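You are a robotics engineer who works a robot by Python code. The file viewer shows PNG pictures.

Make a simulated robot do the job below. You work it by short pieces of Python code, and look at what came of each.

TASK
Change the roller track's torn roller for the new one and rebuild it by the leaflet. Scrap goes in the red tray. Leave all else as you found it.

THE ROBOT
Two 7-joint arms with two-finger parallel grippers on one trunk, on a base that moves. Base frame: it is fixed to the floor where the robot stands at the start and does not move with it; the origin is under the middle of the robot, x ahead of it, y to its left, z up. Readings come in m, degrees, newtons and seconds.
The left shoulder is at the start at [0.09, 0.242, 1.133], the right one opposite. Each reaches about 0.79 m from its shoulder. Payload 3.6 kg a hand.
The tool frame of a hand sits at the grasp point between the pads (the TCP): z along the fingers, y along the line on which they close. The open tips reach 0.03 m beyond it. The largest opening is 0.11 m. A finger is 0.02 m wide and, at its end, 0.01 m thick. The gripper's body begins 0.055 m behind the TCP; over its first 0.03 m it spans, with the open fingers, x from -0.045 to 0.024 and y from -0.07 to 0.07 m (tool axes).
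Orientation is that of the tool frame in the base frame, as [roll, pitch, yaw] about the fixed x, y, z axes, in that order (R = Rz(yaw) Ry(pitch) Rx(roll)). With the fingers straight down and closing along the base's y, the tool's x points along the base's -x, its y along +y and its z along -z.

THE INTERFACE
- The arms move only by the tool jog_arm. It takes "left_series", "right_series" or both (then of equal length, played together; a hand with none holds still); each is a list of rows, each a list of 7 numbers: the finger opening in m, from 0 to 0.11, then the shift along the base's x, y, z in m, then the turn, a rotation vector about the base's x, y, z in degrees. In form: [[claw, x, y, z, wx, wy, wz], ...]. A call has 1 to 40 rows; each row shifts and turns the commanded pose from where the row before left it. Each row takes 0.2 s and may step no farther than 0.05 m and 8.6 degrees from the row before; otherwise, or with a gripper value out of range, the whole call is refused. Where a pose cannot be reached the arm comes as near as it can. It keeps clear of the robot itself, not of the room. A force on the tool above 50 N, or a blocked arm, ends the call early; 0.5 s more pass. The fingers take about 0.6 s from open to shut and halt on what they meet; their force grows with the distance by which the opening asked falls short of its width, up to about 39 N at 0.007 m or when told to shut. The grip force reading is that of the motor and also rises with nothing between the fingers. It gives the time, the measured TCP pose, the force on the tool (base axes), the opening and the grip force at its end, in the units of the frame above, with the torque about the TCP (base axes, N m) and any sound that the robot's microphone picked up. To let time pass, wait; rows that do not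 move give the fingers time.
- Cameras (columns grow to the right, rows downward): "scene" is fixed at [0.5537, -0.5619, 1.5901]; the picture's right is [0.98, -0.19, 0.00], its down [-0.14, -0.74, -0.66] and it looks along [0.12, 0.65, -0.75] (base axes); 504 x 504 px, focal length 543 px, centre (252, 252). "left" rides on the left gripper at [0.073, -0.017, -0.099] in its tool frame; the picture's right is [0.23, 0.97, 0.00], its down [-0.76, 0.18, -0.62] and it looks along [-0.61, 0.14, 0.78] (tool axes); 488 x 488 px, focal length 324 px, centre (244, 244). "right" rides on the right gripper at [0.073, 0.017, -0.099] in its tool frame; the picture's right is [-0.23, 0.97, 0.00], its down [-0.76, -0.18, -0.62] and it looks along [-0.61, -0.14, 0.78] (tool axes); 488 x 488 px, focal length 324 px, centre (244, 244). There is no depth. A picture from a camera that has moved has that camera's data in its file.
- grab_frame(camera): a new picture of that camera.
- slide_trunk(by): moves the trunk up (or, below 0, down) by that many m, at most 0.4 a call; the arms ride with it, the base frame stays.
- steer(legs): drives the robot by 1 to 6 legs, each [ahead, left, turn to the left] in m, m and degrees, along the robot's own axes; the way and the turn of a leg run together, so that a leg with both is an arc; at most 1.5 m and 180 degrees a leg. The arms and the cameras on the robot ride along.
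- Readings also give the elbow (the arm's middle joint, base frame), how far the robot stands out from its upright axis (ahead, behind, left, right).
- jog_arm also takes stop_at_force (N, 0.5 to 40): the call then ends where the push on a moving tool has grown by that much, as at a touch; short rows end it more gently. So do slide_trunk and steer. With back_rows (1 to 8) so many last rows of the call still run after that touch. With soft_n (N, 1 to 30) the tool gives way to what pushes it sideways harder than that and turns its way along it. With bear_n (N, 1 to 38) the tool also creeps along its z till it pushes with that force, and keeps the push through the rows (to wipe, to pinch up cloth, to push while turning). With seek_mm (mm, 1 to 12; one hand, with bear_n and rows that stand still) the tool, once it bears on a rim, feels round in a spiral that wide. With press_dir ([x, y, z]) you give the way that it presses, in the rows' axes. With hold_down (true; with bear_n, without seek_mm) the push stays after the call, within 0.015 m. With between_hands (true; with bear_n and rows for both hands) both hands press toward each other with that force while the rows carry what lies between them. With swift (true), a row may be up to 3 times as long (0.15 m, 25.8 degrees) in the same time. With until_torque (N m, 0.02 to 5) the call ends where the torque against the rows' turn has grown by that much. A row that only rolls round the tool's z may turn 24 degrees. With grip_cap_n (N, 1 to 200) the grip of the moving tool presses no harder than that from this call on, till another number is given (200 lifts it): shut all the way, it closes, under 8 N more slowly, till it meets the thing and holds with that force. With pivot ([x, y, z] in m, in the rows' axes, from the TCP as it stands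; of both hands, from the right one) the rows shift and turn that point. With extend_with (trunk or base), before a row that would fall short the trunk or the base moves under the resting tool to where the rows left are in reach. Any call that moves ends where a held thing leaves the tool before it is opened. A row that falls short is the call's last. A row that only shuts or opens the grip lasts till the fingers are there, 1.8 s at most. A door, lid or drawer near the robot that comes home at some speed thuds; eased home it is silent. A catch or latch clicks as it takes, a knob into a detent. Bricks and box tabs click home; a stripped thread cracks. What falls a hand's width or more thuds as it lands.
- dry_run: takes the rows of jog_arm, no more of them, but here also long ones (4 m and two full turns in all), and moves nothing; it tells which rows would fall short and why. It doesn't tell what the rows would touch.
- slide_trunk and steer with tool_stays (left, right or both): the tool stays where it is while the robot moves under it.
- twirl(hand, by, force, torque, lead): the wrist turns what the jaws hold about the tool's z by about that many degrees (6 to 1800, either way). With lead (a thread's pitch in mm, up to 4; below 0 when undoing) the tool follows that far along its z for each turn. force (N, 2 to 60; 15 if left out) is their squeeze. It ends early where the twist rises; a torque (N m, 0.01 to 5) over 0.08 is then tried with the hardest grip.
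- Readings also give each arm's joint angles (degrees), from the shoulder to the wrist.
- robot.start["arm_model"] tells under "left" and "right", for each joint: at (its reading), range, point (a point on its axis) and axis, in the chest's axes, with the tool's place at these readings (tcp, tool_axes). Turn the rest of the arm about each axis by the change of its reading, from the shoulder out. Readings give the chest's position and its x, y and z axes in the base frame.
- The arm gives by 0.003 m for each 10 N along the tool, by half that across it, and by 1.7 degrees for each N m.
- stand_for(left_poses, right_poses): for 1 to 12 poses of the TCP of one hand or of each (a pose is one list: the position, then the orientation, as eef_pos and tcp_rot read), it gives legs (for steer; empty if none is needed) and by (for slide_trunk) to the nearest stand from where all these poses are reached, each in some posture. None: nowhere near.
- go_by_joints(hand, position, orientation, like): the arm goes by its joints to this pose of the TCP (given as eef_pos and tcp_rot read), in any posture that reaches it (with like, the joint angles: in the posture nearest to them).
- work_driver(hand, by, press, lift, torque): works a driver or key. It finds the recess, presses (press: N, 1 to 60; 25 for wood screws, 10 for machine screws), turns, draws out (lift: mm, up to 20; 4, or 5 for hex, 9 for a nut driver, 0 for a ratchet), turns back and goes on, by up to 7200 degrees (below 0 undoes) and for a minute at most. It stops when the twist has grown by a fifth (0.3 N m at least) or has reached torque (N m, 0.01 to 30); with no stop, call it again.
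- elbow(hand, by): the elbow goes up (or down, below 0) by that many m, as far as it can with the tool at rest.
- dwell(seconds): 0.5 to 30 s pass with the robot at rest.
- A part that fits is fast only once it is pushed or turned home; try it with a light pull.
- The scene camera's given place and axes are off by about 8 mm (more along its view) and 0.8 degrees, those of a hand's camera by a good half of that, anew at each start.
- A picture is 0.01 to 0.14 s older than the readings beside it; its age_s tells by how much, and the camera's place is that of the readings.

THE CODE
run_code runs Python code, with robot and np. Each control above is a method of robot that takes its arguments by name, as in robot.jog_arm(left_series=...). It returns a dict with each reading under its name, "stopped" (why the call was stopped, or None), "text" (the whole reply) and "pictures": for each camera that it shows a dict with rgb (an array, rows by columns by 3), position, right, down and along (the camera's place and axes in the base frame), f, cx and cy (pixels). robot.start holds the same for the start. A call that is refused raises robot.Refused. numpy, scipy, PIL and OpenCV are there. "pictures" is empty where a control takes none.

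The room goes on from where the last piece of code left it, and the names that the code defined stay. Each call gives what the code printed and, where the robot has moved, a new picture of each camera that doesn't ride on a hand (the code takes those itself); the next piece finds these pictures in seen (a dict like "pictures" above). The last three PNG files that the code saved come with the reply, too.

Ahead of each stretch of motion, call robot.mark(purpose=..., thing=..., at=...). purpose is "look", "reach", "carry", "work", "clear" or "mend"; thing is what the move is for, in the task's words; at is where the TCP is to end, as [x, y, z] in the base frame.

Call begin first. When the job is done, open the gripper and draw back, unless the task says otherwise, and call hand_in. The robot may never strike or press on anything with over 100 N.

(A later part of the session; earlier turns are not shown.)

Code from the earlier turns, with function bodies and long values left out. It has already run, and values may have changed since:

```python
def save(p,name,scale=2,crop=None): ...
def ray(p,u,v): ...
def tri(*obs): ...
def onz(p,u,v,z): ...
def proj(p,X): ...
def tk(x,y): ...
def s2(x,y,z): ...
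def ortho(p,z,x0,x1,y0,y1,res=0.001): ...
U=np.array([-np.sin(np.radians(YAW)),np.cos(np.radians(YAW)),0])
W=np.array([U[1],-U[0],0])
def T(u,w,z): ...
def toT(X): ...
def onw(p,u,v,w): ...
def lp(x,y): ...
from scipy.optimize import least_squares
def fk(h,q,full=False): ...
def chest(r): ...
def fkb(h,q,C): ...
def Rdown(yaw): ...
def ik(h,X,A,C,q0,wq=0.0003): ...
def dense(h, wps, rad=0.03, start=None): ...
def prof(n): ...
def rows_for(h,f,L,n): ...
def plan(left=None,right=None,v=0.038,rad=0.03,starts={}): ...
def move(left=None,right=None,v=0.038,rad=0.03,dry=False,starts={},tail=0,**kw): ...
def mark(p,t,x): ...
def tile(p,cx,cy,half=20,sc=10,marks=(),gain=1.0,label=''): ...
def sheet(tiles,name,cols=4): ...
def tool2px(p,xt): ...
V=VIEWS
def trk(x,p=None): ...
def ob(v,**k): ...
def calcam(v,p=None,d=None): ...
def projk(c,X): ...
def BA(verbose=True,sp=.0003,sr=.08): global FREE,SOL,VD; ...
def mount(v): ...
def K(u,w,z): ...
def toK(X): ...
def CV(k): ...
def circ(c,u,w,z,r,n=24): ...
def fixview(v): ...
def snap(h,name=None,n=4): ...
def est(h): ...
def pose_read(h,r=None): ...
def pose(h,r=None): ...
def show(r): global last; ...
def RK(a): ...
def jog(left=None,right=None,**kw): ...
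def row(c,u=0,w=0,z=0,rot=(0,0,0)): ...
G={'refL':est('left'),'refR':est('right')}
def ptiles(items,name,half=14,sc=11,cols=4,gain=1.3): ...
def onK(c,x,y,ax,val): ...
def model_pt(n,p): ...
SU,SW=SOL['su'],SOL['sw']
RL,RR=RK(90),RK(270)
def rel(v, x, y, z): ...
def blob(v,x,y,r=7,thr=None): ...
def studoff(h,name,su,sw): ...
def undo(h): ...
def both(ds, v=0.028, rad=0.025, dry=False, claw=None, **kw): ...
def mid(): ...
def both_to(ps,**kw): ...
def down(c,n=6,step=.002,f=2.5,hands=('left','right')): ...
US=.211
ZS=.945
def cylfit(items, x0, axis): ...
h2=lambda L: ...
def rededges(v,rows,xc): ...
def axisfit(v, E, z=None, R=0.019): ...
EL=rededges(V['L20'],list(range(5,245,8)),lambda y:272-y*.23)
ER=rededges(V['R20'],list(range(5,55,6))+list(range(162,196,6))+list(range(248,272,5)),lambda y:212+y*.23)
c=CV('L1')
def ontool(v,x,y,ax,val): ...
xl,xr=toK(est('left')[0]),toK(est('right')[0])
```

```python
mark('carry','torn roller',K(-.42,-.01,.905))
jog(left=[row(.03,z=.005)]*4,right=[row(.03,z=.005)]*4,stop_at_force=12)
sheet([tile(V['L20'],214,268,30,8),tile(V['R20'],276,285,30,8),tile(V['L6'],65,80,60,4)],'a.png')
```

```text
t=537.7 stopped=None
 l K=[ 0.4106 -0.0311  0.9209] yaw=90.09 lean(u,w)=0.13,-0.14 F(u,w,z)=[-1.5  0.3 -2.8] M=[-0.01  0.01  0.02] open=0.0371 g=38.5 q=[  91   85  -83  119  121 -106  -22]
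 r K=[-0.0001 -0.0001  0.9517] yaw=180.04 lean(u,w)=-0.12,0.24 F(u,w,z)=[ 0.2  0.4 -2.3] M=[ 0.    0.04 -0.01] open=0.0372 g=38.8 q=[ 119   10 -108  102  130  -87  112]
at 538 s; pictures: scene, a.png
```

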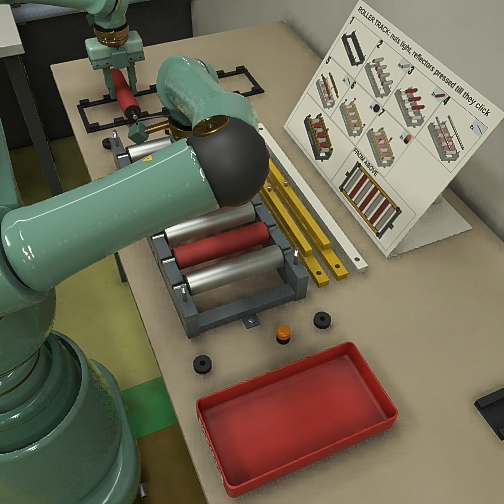

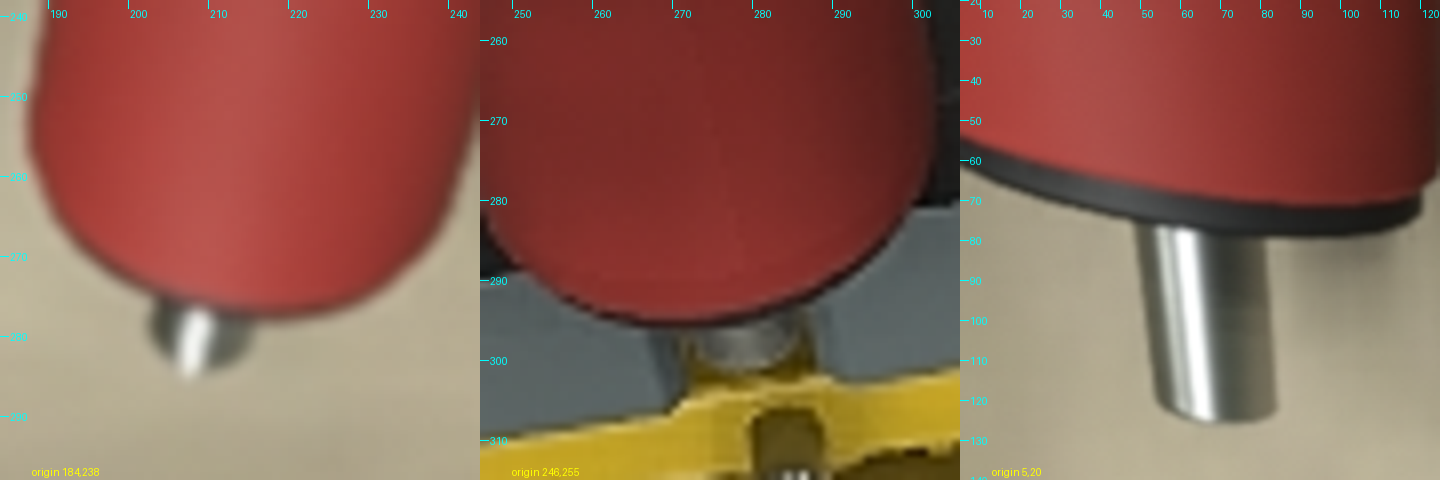

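```python
def oncyl(c,x,y,axis,cen,R):
    o,d=ray(c,x,y);a=toK(o);b=(toK(o+100*d)-a)/100;i=0 if axis==1 else 1
    p=a[[i,2]]-cen;q=b[[i,2]];A_=q@q;B_=p@q;D=B_*B_-A_*(p@p-R*R)
    t=(-B_-np.sqrt(max(D,0)))/A_;return (a+t*b).round(4)
print('new red end L20',[oncyl(CV('L20'),*p,0,np.array([-.0305,.880]),.019) for p in [(200,272.3),(212,276.2),(225,276)]],toK(V['L20']['tcp']))
print('new red end L6',[oncyl(CV('L6'),*p,0,np.array([-.0322,.880]),.019) for p in [(30,62),(65,68.5),(95,71)]],'cap',oncyl(CV('L6'),65,78,0,np.array([-.0322,.880]),.018),'tip',oncyl(CV('L6'),68,125.3,0,np.array([-.0322,.880]),.005))
print('new red end L1',oncyl(CV('L1'),255+238/5,60+200/5,0,np.array([-.0322,.880]),.019),oncyl(CV('L1'),255+1100/5,60+528/5,0,np.array([-.0322,.880]),.019))
print('torn red end R20',[oncyl(CV('R20'),*p,1,np.array([0,.9105]),.019) for p in [(262,294),(275,294.5),(290,290)]],toK(V['R20']['tcp']))
print('torn L3',oncyl(CV('L3'),433/2,280/2,1,np.array([0,.9105]),.019),'cap',oncyl(CV('L3'),444/2,280/2,1,np.array([0,.9105]),.018),'R3',oncyl(CV('R3'),424/2,300/2,1,np.array([0,.9105]),.019))
c=CV('R20');print('slot',onK(c,267.5,297,2,.917),onK(c,290,295,2,.917),onK(c,270,306.5,2,.917),onK(c,291,302,2,.917))
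```

```text
new red end L20 [array([ 0.3325, -0.0387,  0.8972]), array([ 0.3326, -0.0308,  0.899 ]), array([ 0.333 , -0.0224,  0.8972])] [ 0.409  -0.0305  0.9493]
new red end L6 [array([ 0.3304, -0.0321,  0.899 ]), array([ 0.3304, -0.0239,  0.8971]), array([ 0.3303, -0.0175,  0.8921])] cap [ 0.3276 -0.0245  0.8963] tip [ 0.3085 -0.0301  0.8845]
new red end L1 [ 0.33   -0.0411  0.8968] [ 0.4892 -0.0238  0.8971]
torn red end R20 [array([-0.0087,  0.0797,  0.9274]), array([-0.0008,  0.0797,  0.9295]), array([0.0085, 0.08  , 0.9275])] [-0.     -0.0011  0.9746]
torn L3 [0.009  0.0814 0.9272] cap [0.0092 0.0841 0.926 ] R3 [-0.0092 -0.0808  0.9271]
slot [-0.0073  0.0945  0.917 ] [0.0075 0.096  0.917 ] [-0.0074  0.1043  0.917 ] [0.0072 0.103  0.917 ]
at 538 s; pictures: none, as the robot has not moved
```

```python
xl,xr=toK(est('left')[0]),toK(est('right')[0])
a=dict(left=[(K(xl[0],xl[1],1.015),None,None),(K(.05,-.003,1.015),RK(180),None),(K(0,0,1.0),None,None),(K(0,0,.962),None,None)],
       right=[(K(xr[0],xr[1],1.015),None,None),(K(-.42,-.009,1.015),RK(180),None),(K(-.42,-.009,.908),None,None)])
move(**a,dry=True);move(**a,v=.036)
save(snap('left','L22'),'l.png',1.5);save(snap('right','R22'),'r.png',1.5)
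```

```text
19 every row is in reach
t=542.2 stopped=None
 l K=[-0.002  -0.0002  0.9626] yaw=180.25 lean(u,w)=0.40,-0.18 F(u,w,z)=[-0.1  0.7 -2. ] M=[ 0.01 -0.01  0.01] open=0.0371 g=38.6 q=[ 115   13 -101  103  131  -96  116]
 r K=[-0.4185 -0.0089  0.9072] yaw=180.14 lean(u,w)=0.43,0.23 F(u,w,z)=[ 0.5  0.2 -2.7] M=[ 0.02  0.01 -0.01] open=0.0372 g=38.4 q=[ 117   80 -114  113  119  -97   62]
at 542 s; pictures: scene, l.png, r.png
```

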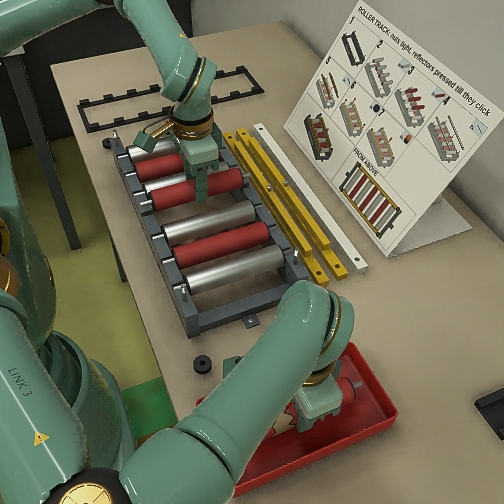

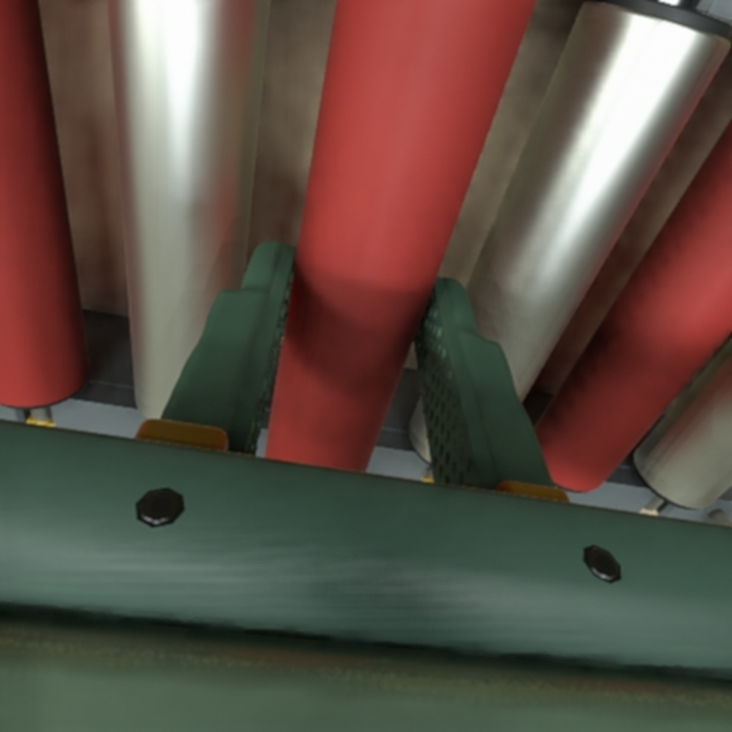

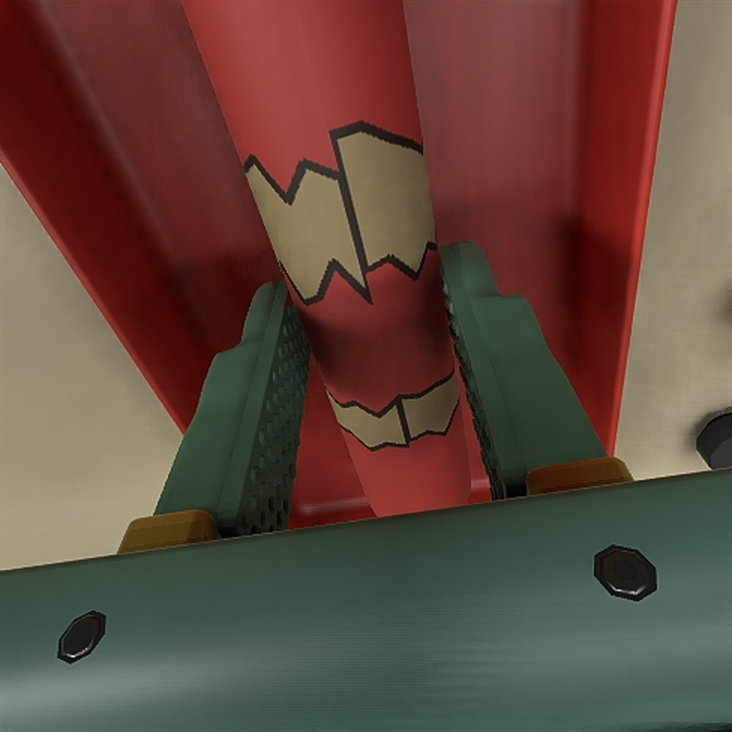

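```python
down(.03,8,.002,3,('right',))
p=snap('scene','S1',10);c=calcam(p);x=toK(est('left')[0])
ts=[]
for s in (-1,1):
    m=[proj(c,K(x[0]+.019*np.cos(t),x[1]+s*.08,x[2]-.02+.019*np.sin(t))) for t in np.linspace(0,2*np.pi,16,endpoint=False)]
    for uu in (-.058,-.116): m+=[proj(c,K(uu+.019*np.cos(t),s*.08,.9105+.019*np.sin(t))) for t in np.linspace(0,2*np.pi,16,endpoint=False)]
    cc=np.mean(m,0);ts.append(tile(p,cc[0],cc[1],42,9,m))
sheet(ts,'a.png')
```

```text
t=543.9 stopped=stopped in row 6 (right hand): the force on the tool changed by as much as was asked; the commanded pose now lies on the row's line, as far along as the tool got
 l K=[-0.0017 -0.0001  0.9627] yaw=180.24 lean(u,w)=0.39,-0.22 F(u,w,z)=[-0.3 -0.3 -2.1] M=[ 0.02  0.02 -0.03] open=0.0371 g=38.6 q=[ 115   13 -101  103  131  -96  116]
 r K=[-0.4207 -0.0086  0.8993] yaw=180.10 lean(u,w)=0.34,0.32 F(u,w,z)=[-0.1 -0.3 -0.2] M=[-0.17 -0.01 -0.04] open=0.0372 g=38.3 q=[ 116   79 -114  112  118  -95   61]
 | stopped in row 6 (right hand): the force on the tool changed by as much as was asked; the commanded pose now lies on the row's line, as far along as the tool got
at 544 s; pictures: scene, a.png
```

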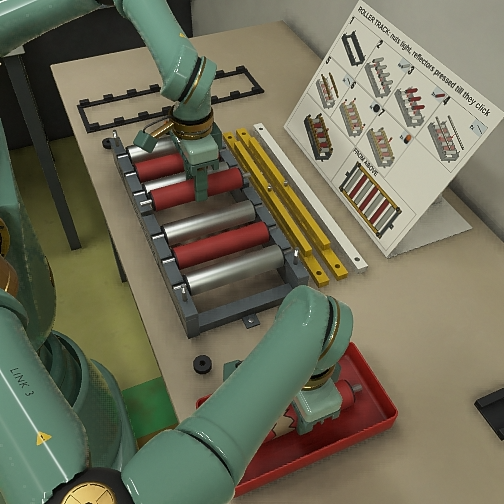

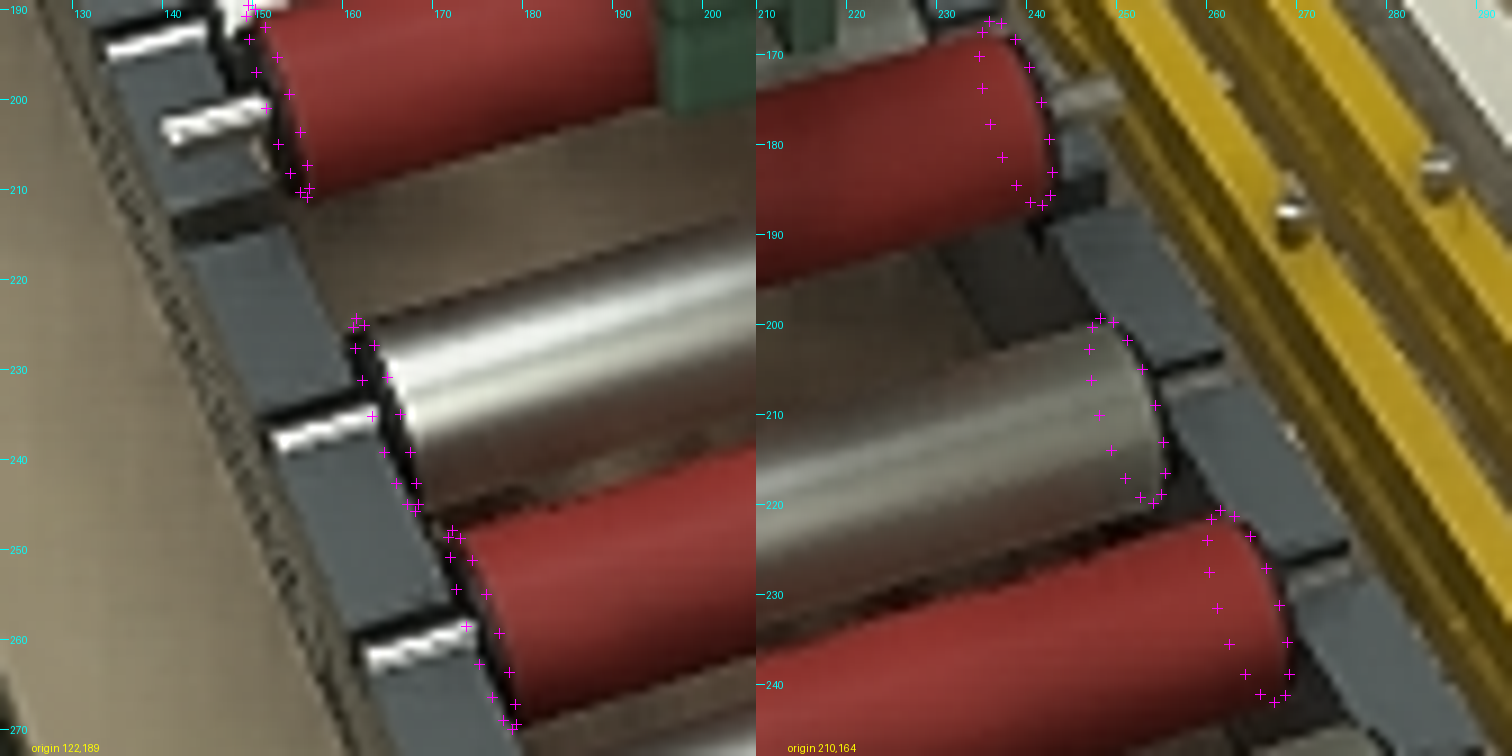

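```python
def tangent_u(c,x,y,side,z=.9105,R=.019):
    o,d=ray(c,x,y);a=toK(o);b=(toK(o+100*d)-a)/100
    u=a[0]+b[0]*(z-a[2])/b[2];return u+side*R*np.hypot(b[0],b[2])/abs(b[2])
v=V['L22'];c=calcam(v);im=v['rgb'].astype(float);red=(im[...,0]-im[...,1])/(im.sum(2)+1);tc=toK(v['tcp'])
for y in (120,160,200,235):
    l=red[y];x=next(k for k in range(5,90) if l[k]<.2);ul=tangent_u(c,x,y+.5,-1)
    x=next(k for k in range(330,487) if l[k]>.2);ur=tangent_u(c,x,y+.5,1);print(y,round(ul-tc[0],4),round(ur-tc[0],4),'mid',round((ul+ur)/2-tc[0],4))
E=rededges(v,list(range(5,160,8))+list(range(260,300,8)),lambda y:290-y*.26);axisfit(v,E,.02)
mark('clear','torn roller',K(-.42,-.009,1.0))
jog(right=[row(.03,z=-.0012),row(.054)])
```

```text
120 -0.1134 0.1193 mid 0.003
160 -0.1132 0.1191 mid 0.003
200 -0.1136 0.1069 mid -0.0033
235 -0.1136 0.1068 mid -0.0034
y0 -0.0002 z0 0.0213 yaw 0.34 pitch 1.30 R 0.0190 rms 0.59
t=544.6 stopped=None
 l K=[-0.0016 -0.0001  0.9627] yaw=180.24 lean(u,w)=0.39,-0.22 F(u,w,z)=[ 0.4 -0.4 -2.7] M=[ 0.04 -0.02 -0.03] open=0.0371 g=38.6 q=[ 115   13 -101  103  131  -96  116]
 r K=[-0.4194 -0.0092  0.8978] yaw=180.00 lean(u,w)=0.35,0.27 F(u,w,z)=[0.4 0.2 0.7] M=[ 0.01 -0.01  0.01] open=0.0540 g=0.1 q=[ 116   79 -114  112  118  -95   61]
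at 545 s; pictures: scene
```

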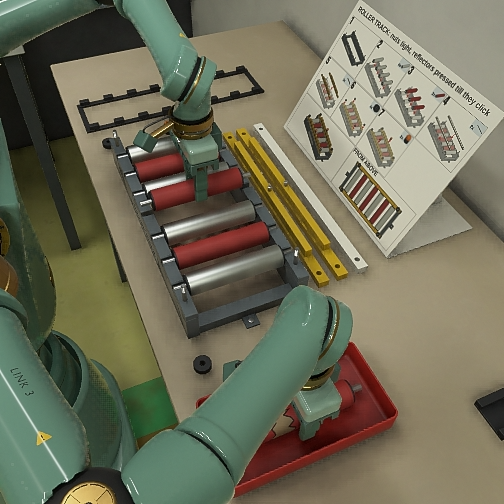

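```python
mark('carry','new roller',K(0,0,.9305))
jog(left=[row(.03,.0027,0,-.003,(0,0,-.22))]+[row(.03,z=-.005)]*5+[row(.03,z=-.002)]*5,stop_at_force=5)
save(snap('left','L23'),'l.png',1.5)
p=snap('scene','S2',6);save(p,'a.png',6,(120,150,290,260))
```

```text
t=545.9 stopped=stopped in row 4 (left hand): the force on the tool changed by as much as was asked; the commanded pose now lies on the row's line, as far along as the tool got
 l K=[ 0.0029 -0.001   0.9528] yaw=180.28 lean(u,w)=0.35,-0.14 F(u,w,z)=[ 0.6  0.1 -3.1] M=[-0.03 -0.01  0.03] open=0.0371 g=38.9 q=[ 114   14 -102  104  129  -95  116]
 r K=[-0.4194 -0.0091  0.8978] yaw=180.01 lean(u,w)=0.34,0.25 F(u,w,z)=[-0.3  0.3 -0.1] M=[ 0.04 -0.02  0.03] open=0.0540 g=0.0 q=[ 116   79 -114  112  118  -95   61]
 | stopped in row 4 (left hand): the force on the tool changed by as much as was asked; the commanded pose now lies on the row's line, as far along as the tool got
at 546 s; pictures: scene, l.png, a.png
```

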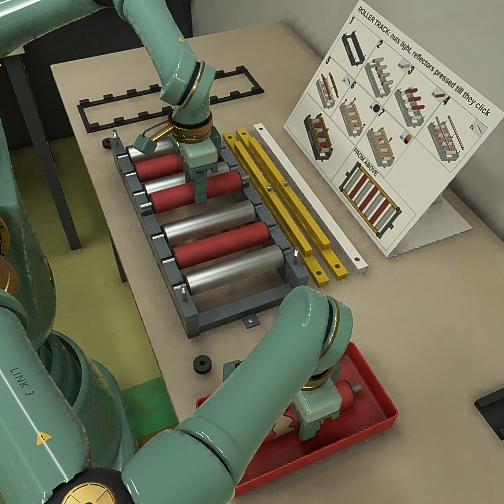

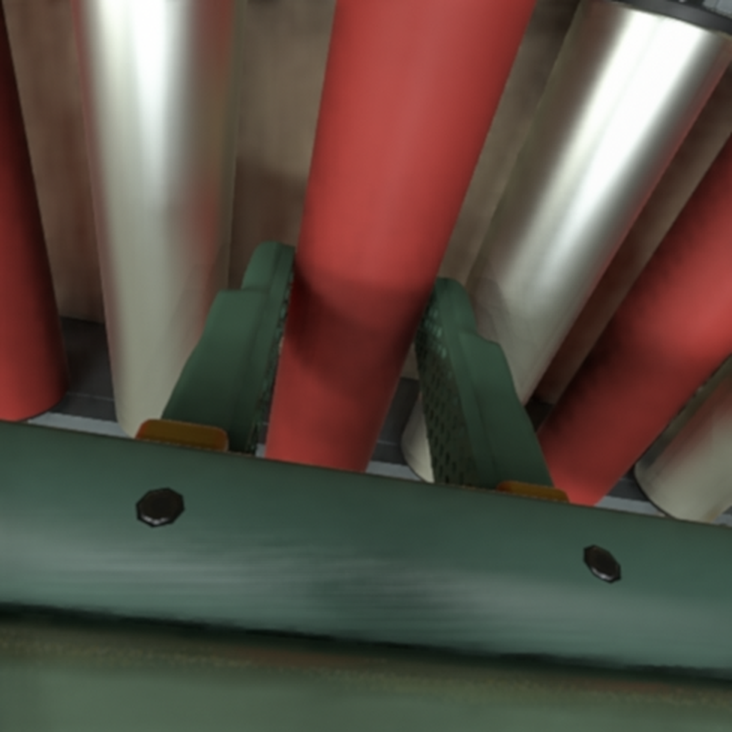

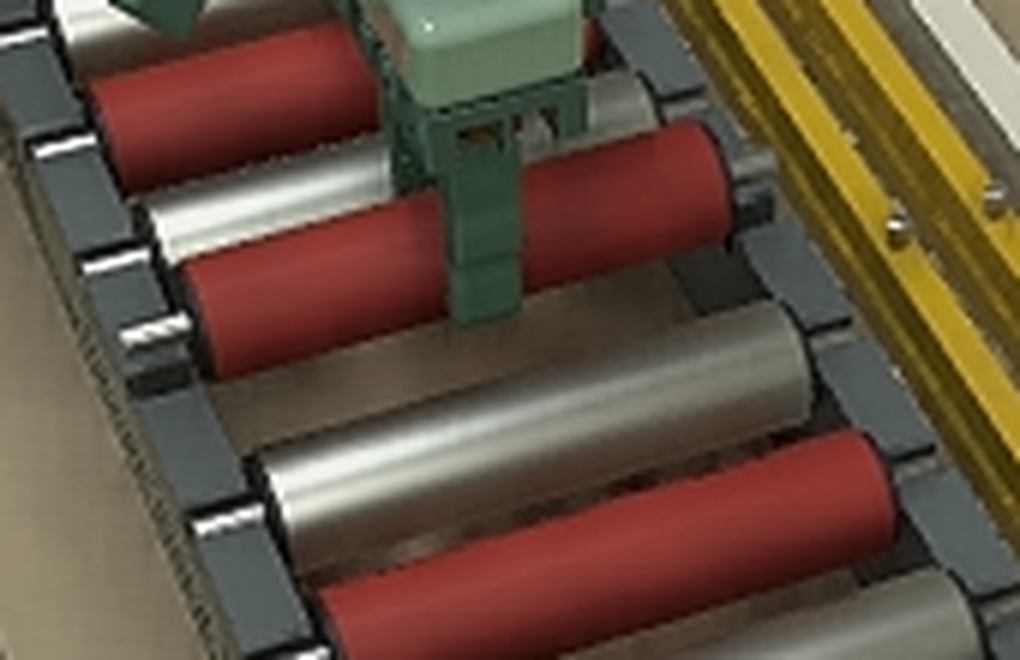

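```python
mark('mend','new roller',K(0,0,.9305))
jog(left=[row(.03,z=-.0012),row(.03),row(.03)])
v=snap('left','L24');c=calcam(v);im=v['rgb'].astype(float);red=(im[...,0]-im[...,1])/(im.sum(2)+1);tc=toK(v['tcp'])
for y in (100,140,180,220):
    l=red[y];x=next(k for k in range(0,90) if l[k]<.2);print(y,round(tangent_u(c,x,y+.5,-1)-tc[0]+.1163,4))
```

```text
t=546.6 stopped=None
 l K=[ 0.0004 -0.0004  0.9521] yaw=180.25 lean(u,w)=0.36,-0.23 F(u,w,z)=[ 0.1 -0.1 -1.4] M=[-0.03 -0.05  0.01] open=0.0371 g=38.4 q=[ 114   14 -102  103  129  -95  116]
 r K=[-0.4194 -0.0092  0.8979] yaw=180.01 lean(u,w)=0.34,0.25 F(u,w,z)=[-0.2 -0.1  0.7] M=[-0.03  0.    0.01] open=0.0540 g=0.0 q=[ 116   79 -114  112  118  -95   61]
100 0.0005
140 0.0004
180 0.0009
220 0.0009
at 547 s; pictures: scene
```

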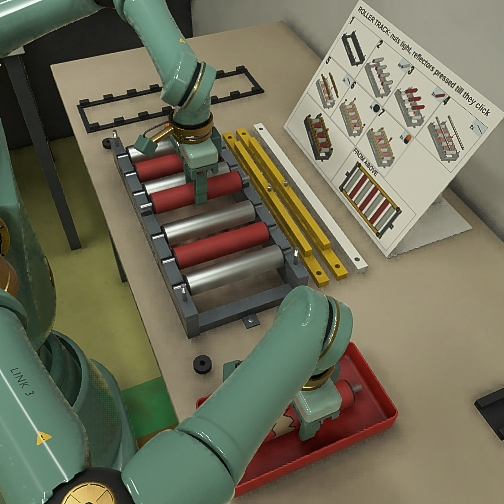

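```python
r=jog(left=[row(.03,z=-.0012)]+[row(.03)]*5)
print(r['text'])
```

```text
t=547.9 stopped=None
 l K=[ 0.0017 -0.0006  0.9532] yaw=180.26 lean(u,w)=0.47,-0.24 F(u,w,z)=[-0.4  1.1 -1.7] M=[-0.02 -0.01  0.  ] open=0.0371 g=38.3 q=[ 114   14 -102  103  129  -94  116]
 r K=[-0.4194 -0.0091  0.8978] yaw=180.01 lean(u,w)=0.35,0.26 F(u,w,z)=[ 0.8 -0.2  0.4] M=[-0.   -0.03  0.02] open=0.0540 g=0.0 q=[ 116   79 -114  112  118  -95   61]
t: 547.9
left_eef_pos: [0.5956, 0.1587, 0.952]
left_tcp_rot: [179.6, -0.3, -166.5]
left_contact_force: [1.2, -0.1, -1.7]
left_mean force: [0.91, 0.2, -1.7]
left_ft_torque: [-0.01, -0.02, 0.0]
left_width: 0.0371
left_finger_force: 38.3
left_joint angles: [114.3, 13.7, -101.9, 103.3, 128.9, -94.5, 116.3]
left_elbow: [0.4952, 0.4241, 1.1927]
right_eef_pos: [0.6834, -0.2535, 0.8975]
right_tcp_rot: [179.6, 0.2, -166.8]
right_contact_force: [-0.4, 0.7, 0.4]
right_mean force: [-0.15, 0.15, -0.12]
right_ft_torque: [-0.03, -0.01, 0.02]
right_width: 0.054
right_finger_force: 0.0
right_joint angles: [115.7, 79.4, -113.8, 112.4, 117.6, -95.3, 60.9]
right_elbow: [0.4622, -0.4364, 1.1427]
left joints allow a turn about the tool's z of: [330.0, -100.0]
trunk travel left (down, up): [-0.247, 0.516]
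robot x, y, heading: [0.1709, 0.0493, 12.7]
stands out: [0.495, 0.312, 0.344, 0.611]
chest position: [0.243, 0.0701, 1.1334]
chest axes: [[0.9556, 0.217, -0.1995], [-0.2214, 0.9752, 0.0002], [0.1946, 0.044, 0.9799]]
at 548 s; pictures: scene
```

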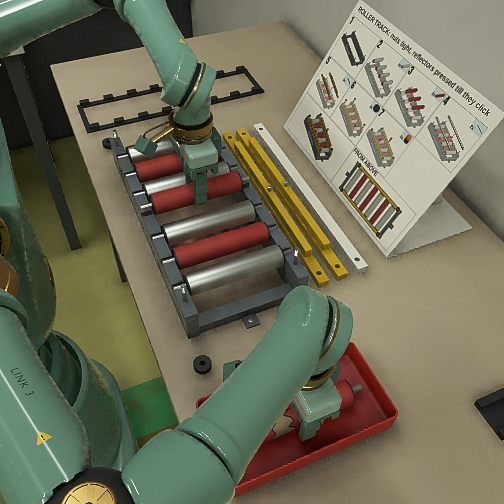

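```python
def ft(n=6):
    rs=[robot.dwell(seconds=.5) for i in range(n)];global last;last=rs[-1]
    for h in ('left','right'):
        F=np.mean([r.get(h+'_mean force',r[h+'_contact_force']) for r in rs],0);M=np.mean([r[h+'_ft_torque'] for r in rs],0)
        print(h,'F',np.round([F@U,F@W,F[2]],2),'M',np.round([M@U,M@W,M[2]],3))
ft(5)
snap('left','L25')
def edge_y(v,x0,y0,y1):
    g=v['rgb'].astype(float).mean(2)[y0:y1,x0-2:x0+3].mean(1);d=np.abs(np.diff(g));i=d.argmax();j=np.arange(max(i-2,0),min(i+3,len(d)));return y0+1+(d[j]*j).sum()/d[j].sum()
sheet([tile(V[k],445,30,40,5,label=k) for k in ('L22','L23','L24','L25')]+[tile(V[k],45,255,40,5,label=k) for k in ('L22','L23','L24','L25')],'a.png')
```

```text
left F [-0.04  1.28 -1.7 ] M [-0.001  0.004 -0.01 ]
right F [-0.09 -0.2   0.07] M [-0.002 -0.002  0.008]
at 550 s; pictures: scene, a.png
```

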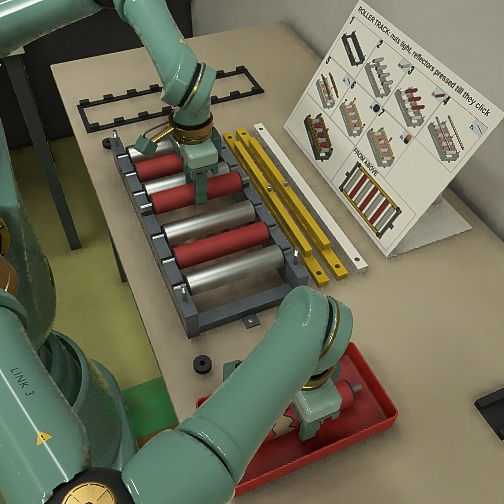

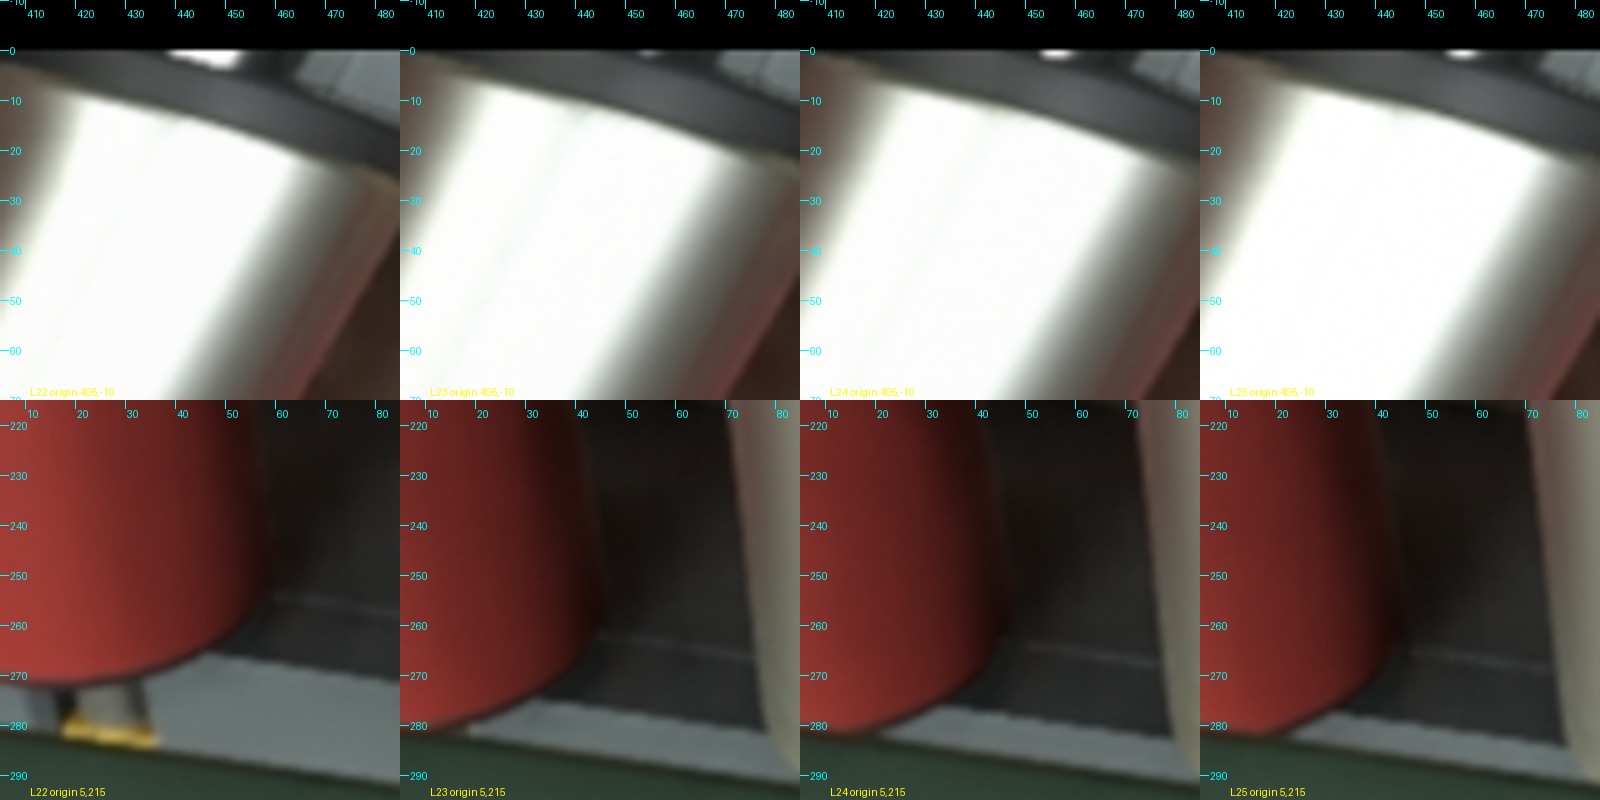

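```python
mark('carry','new roller',K(0,0,.9305))
jog(left=[row(.03,.0004,.0007,-.001)]+[row(.03,z=-.004)]*4+[row(.03,z=-.002)]*4,stop_at_force=6)
p=snap('scene','S3',6);save(p,'a.png',6,(120,150,290,260))
```

```text
t=552.3 stopped=stopped in row 6 (left hand): the force on the tool changed by as much as was asked; the commanded pose now lies on the row's line, as far along as the tool got
 l K=[0.0011 0.0003 0.9368] yaw=180.07 lean(u,w)=0.16,-0.08 F(u,w,z)=[-0.8  0.  -2.3] M=[-0.01  0.02  0.01] open=0.0371 g=38.6 q=[ 112   14 -103  104  126  -93  116]
 r K=[-0.4195 -0.0092  0.8978] yaw=180.01 lean(u,w)=0.35,0.26 F(u,w,z)=[ 0.5  0.1 -0.5] M=[-0.02 -0.01 -0.03] open=0.0540 g=0.2 q=[ 116   79 -114  112  118  -95   61]
 | stopped in row 6 (left hand): the force on the tool changed by as much as was asked; the commanded pose now lies on the row's line, as far along as the tool got
at 552 s; pictures: scene, a.png
```

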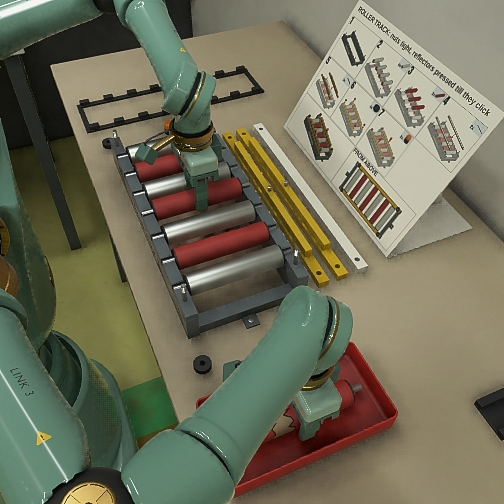

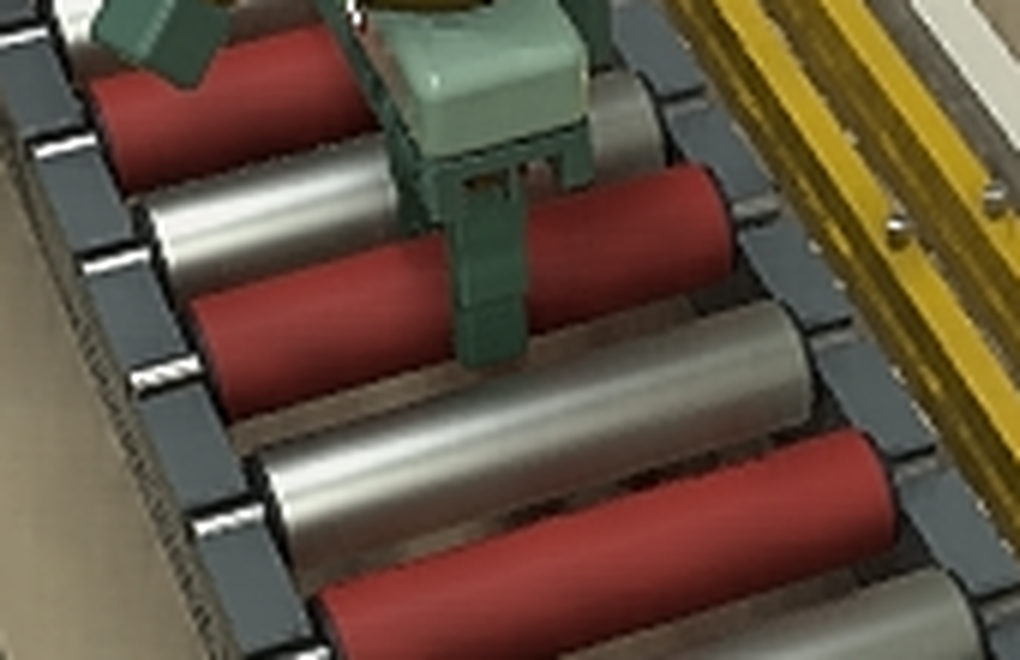

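```python
jog(left=[row(.03,-.0004,0,-.001)]+[row(.03,z=-.0015)]*5+[row(.03)]*2,stop_at_force=9)
p=snap('scene','S4',6);save(p,'a.png',6,(120,150,290,260))
```

```text
t=554.0 stopped=None
 l K=[0.0011 0.0001 0.9309] yaw=180.09 lean(u,w)=0.16,-0.23 F(u,w,z)=[0.  2.1 4. ] M=[ 0.1  -0.01 -0.02] open=0.0371 g=38.6 q=[ 112   14 -103  103  125  -93  116]
 r K=[-0.4194 -0.0094  0.8978] yaw=180.00 lean(u,w)=0.34,0.26 F(u,w,z)=[0.2 0.6 0.7] M=[-0.02  0.01 -0.01] open=0.0540 g=0.0 q=[ 116   79 -114  112  118  -95   61]
at 554 s; pictures: scene, a.png
```

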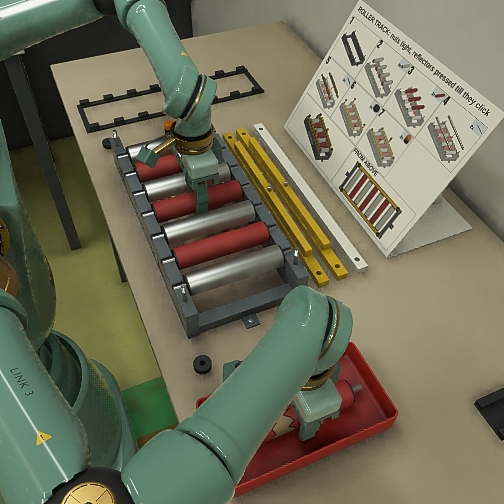

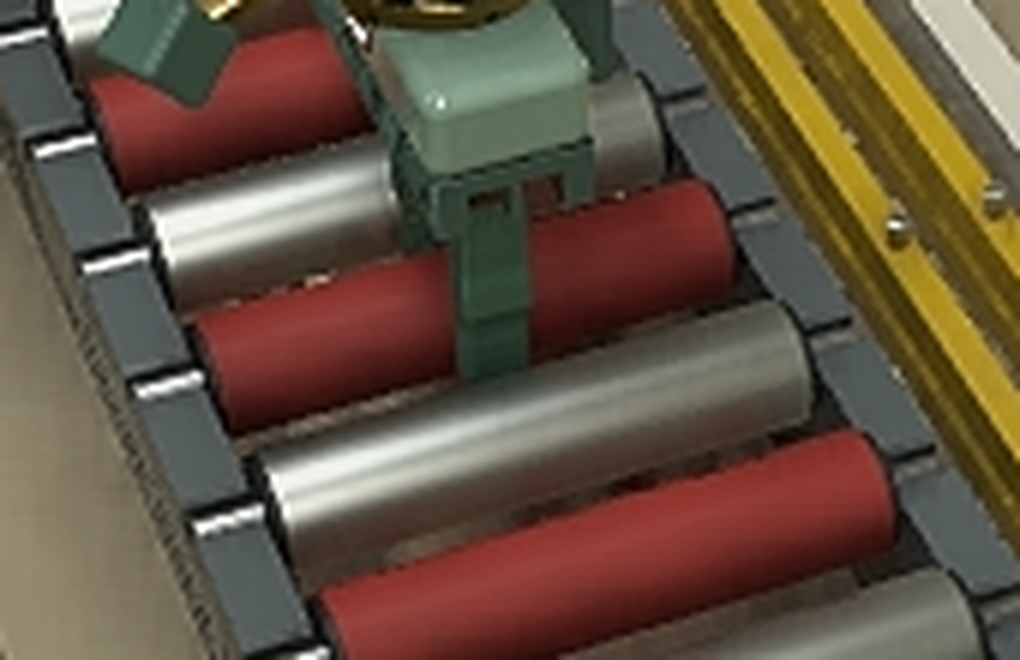

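```python
mark('clear','new roller',K(0,0,1.0))
jog(left=[row(.047,z=.001)])
xl,xr=toK(est('left')[0]),toK(est('right')[0])
tl,tr=toK(G['stripN_tabL'][0]),toK(G['stripN_tabR'][0])
mark('reach','near strip',K(tl[0],tl[1],.8905))
a=dict(left=[(K(xl[0],xl[1],1.01),None,None),(K(.19,.19,1.01),RK(95),.032),(K(tl[0],tl[1],.97),RL,.03),(K(tl[0],tl[1],.903),None,None)],
       right=[(K(xr[0],xr[1],1.0),None,None),(K(-.235,.195,1.0),RK(265),.032),(K(tr[0],tr[1],.97),RR,.03),(K(tr[0],tr[1],.903),None,None)])
move(**a,dry=True);move(**a,v=.04)
snap('left','L26');snap('right','R26')
sheet([tile(V[k],240,185,50,6) for k in ('L26','R26','stripN_tabL','stripN_tabR')],'a.png',2)
```

```text
t=554.6 stopped=None
 l K=[0.0012 0.0005 0.9292] yaw=180.12 lean(u,w)=0.16,-0.26 F(u,w,z)=[ 0.1 -0.3 -0.1] M=[-0.02  0.03  0.05] open=0.0471 g=0.0 q=[ 112   14 -103  103  125  -93  116]
 r K=[-0.4193 -0.0093  0.8979] yaw=180.02 lean(u,w)=0.34,0.26 F(u,w,z)=[-0.3 -0.2 -0.1] M=[0.01 0.01 0.  ] open=0.0540 g=0.0 q=[ 116   79 -114  112  118  -95   61]
19 every row is in reach
t=559.0 stopped=None
 l K=[0.212  0.218  0.9033] yaw=89.89 lean(u,w)=-0.25,0.25 F(u,w,z)=[-0.6  0.6  0.7] M=[0.01 0.01 0.03] open=0.0299 g=0.1 q=[  89   22  -70   53  110 -117  -22]
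 r K=[-0.2116  0.2188  0.9025] yaw=270.30 lean(u,w)=-0.12,-0.07 F(u,w,z)=[-0.9  0.2 -0.4] M=[ 0.02  0.01 -0.02] open=0.0307 g=0.2 q=[  97   20  -88   50  120 -106  -27]
at 559 s; pictures: scene, a.png
```

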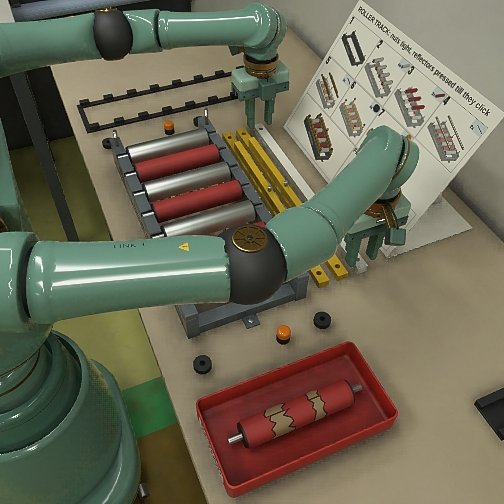

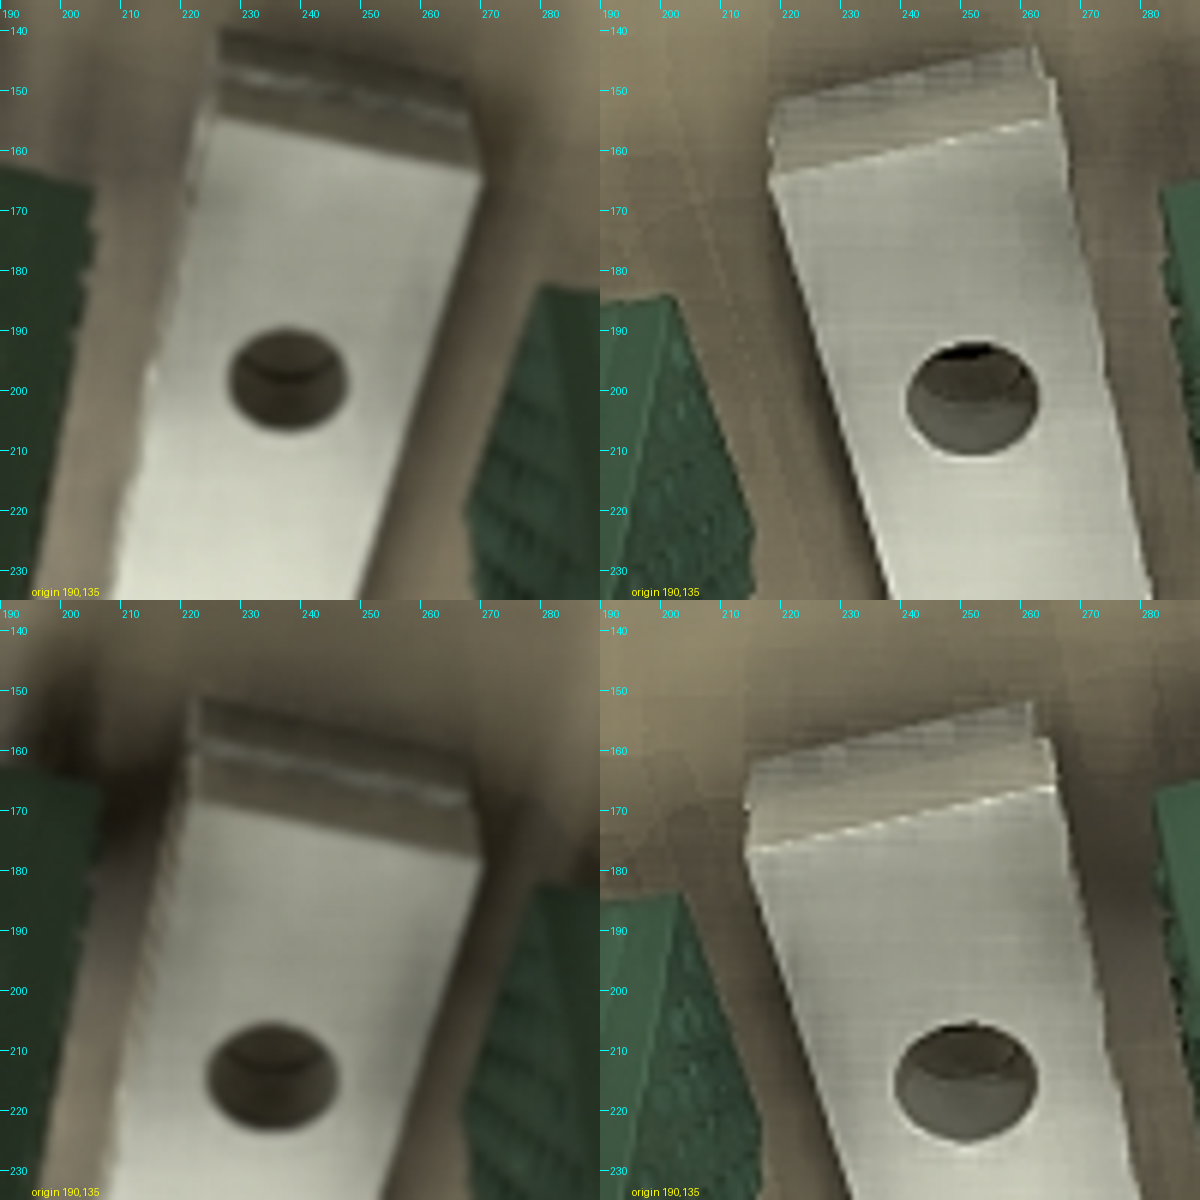

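```python
def tl_(v,x,y,zt):   # pixel -> tool frame, on the plane tool z = zt
    return ontool(v,x,y,2,zt)
refL=tl_(V['stripN_L1'],234.9,212.2,.020);refR=tl_(V['stripN_R1'],251.3,215.5,.0205);print(refL,refR)
dl=rel(V['L26'],238,198.3,.871);dr=rel(V['R26'],252,201.4,.871);print(dl,dr)
xl,xr=toK(est('left')[0]),toK(est('right')[0])
cl=(dl[0]-refL[0],dl[1],.891-xl[2]);cr=(dr[0]+refR[0],dr[1],.8915-xr[2]);print(cl,cr)
jog(left=[row(.03,*np.array(cl)/2)]*2+[row(.03),row(.012)],right=[row(.03,*np.array(cr)/2,rot=(0,0,-.12))]*2+[row(.03),row(.012)])
snap('left','L27');snap('right','R27')
mark('carry','near strip',K(US,-SW,ZS))
jog(left=[row(.012,z=.004),row(.012,z=.012)],right=[row(.012,z=.004),row(.012,z=.012)])
snap('left','L28');snap('right','R28')
sheet([tile(V[k],240,185,50,6) for k in ('L27','R27','L28','R28')],'a.png',2)
```

```text
[-0.006  -0.0003  0.02  ] [-0.006   0.0002  0.0205]
[-0.0063  0.0012 -0.0325] [ 0.0059 -0.0009 -0.0311]
(np.float64(-0.0002999999999999999), np.float64(0.0012), np.float64(-0.012299999999999978)) (np.float64(-0.00010000000000000026), np.float64(-0.0009), np.float64(-0.01100000000000001))
t=560.6 stopped=None
 l K=[0.2118 0.2194 0.8909] yaw=89.79 lean(u,w)=-0.22,0.13 F(u,w,z)=[-0.7  0.5 -0.3] M=[-0.12  0.03 -0.04] open=0.0192 g=39.0 q=[  88   21  -69   52  109 -115  -24]
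 r K=[-0.2127  0.2191  0.8934] yaw=269.60 lean(u,w)=-0.09,-0.19 F(u,w,z)=[-0.5 -0.1  2.3] M=[ 0.06  0.   -0.02] open=0.0197 g=30.5 q=[  96   20  -88   49  119 -105  -28]
t=561.5 stopped=None
 l K=[0.212  0.2187 0.9078] yaw=89.73 lean(u,w)=-0.19,0.13 F(u,w,z)=[-1.  -0.3 -0.2] M=[ 0.01  0.07 -0.07] open=0.0192 g=39.3 q=[  89   21  -69   52  111 -118  -22]
 r K=[-0.2125  0.2178  0.9081] yaw=269.62 lean(u,w)=-0.11,-0.25 F(u,w,z)=[-0.   0.2 -1.7] M=[-0.05 -0.    0.  ] open=0.0197 g=31.0 q=[  98   20  -90   50  122 -106  -27]
at 561 s; pictures: scene, a.png
```

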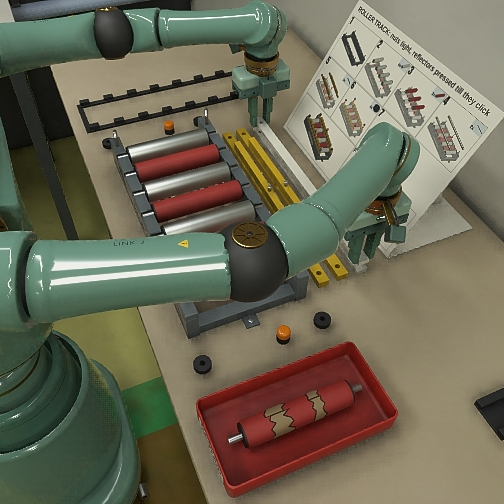

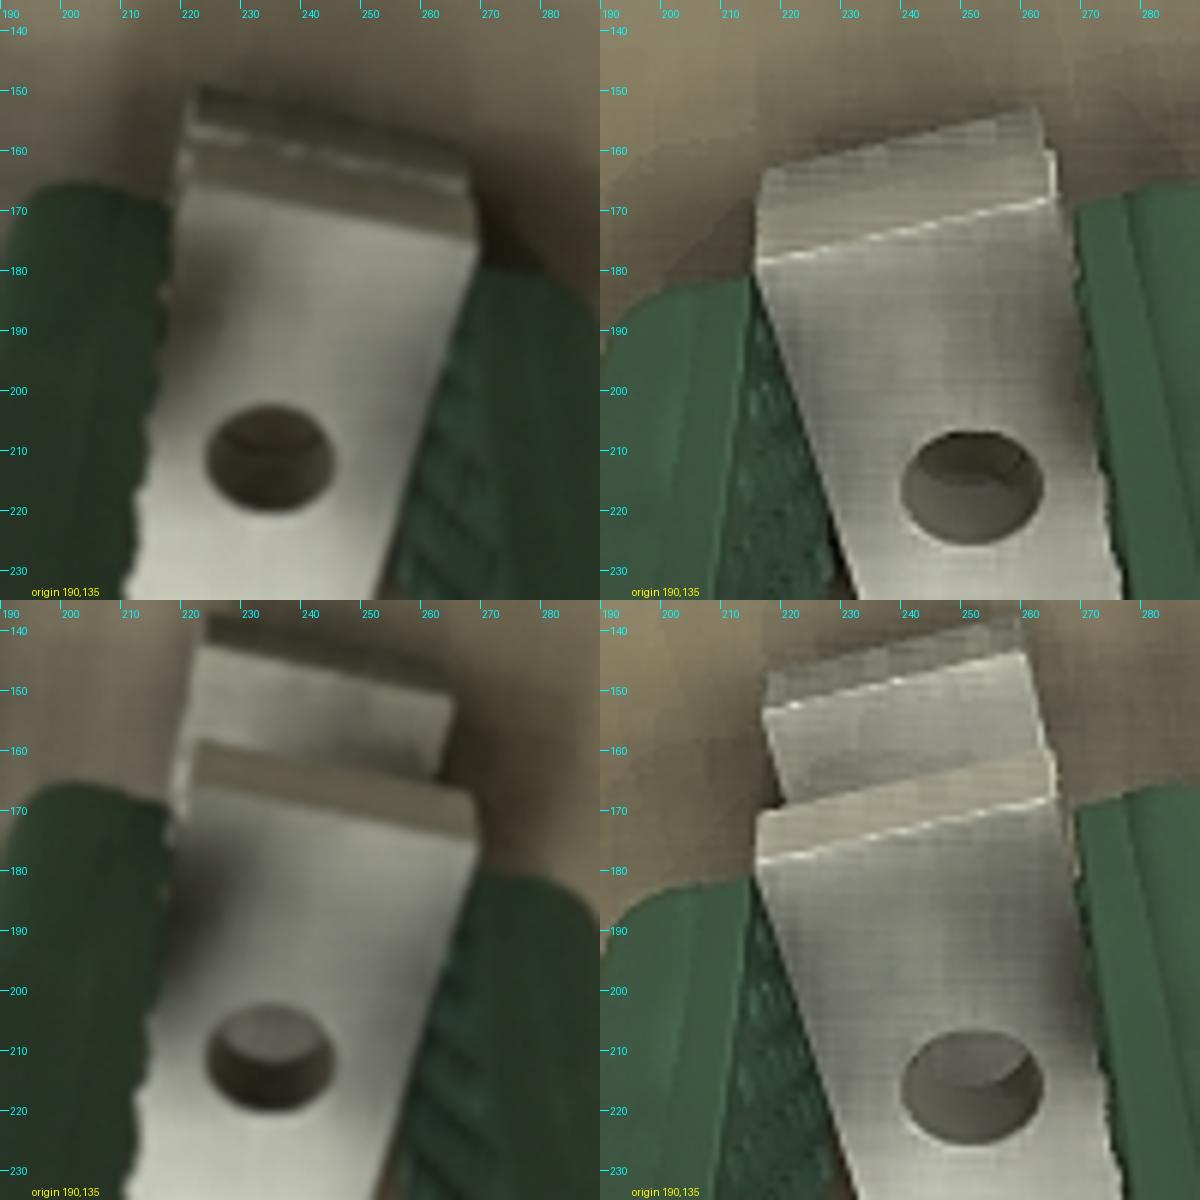

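```python
m=mid()
both_to([(m[0],m[1],1.005),(0,-SW,1.005),(0,-SW,.987)],v=.03,rad=.03)
snap('left','L29');snap('right','R29')
sheet([tile(V[k],240,cy,55,6,gain=1.5) for k,cy in (('L29',140),('R29',140),('L18',160),('R18',160))],'a.png',2)
```

```text
t=565.4 stopped=None
 l K=[ 0.2112 -0.0927  0.9855] yaw=90.02 lean(u,w)=-0.12,0.07 F(u,w,z)=[-0.2 -0.1  0.1] M=[0.04 0.13 0.09] open=0.0192 g=39.2 q=[ 102   59  -79  141  140 -120   34]
 r K=[-0.2126 -0.0926  0.9884] yaw=269.61 lean(u,w)=-0.10,-0.19 F(u,w,z)=[ 1.3  0.4 -0.6] M=[ 0.   -0.06 -0.1 ] open=0.0197 g=30.1 q=[ 118   57  -97  140  136 -107   26]
at 565 s; pictures: scene, a.png
```

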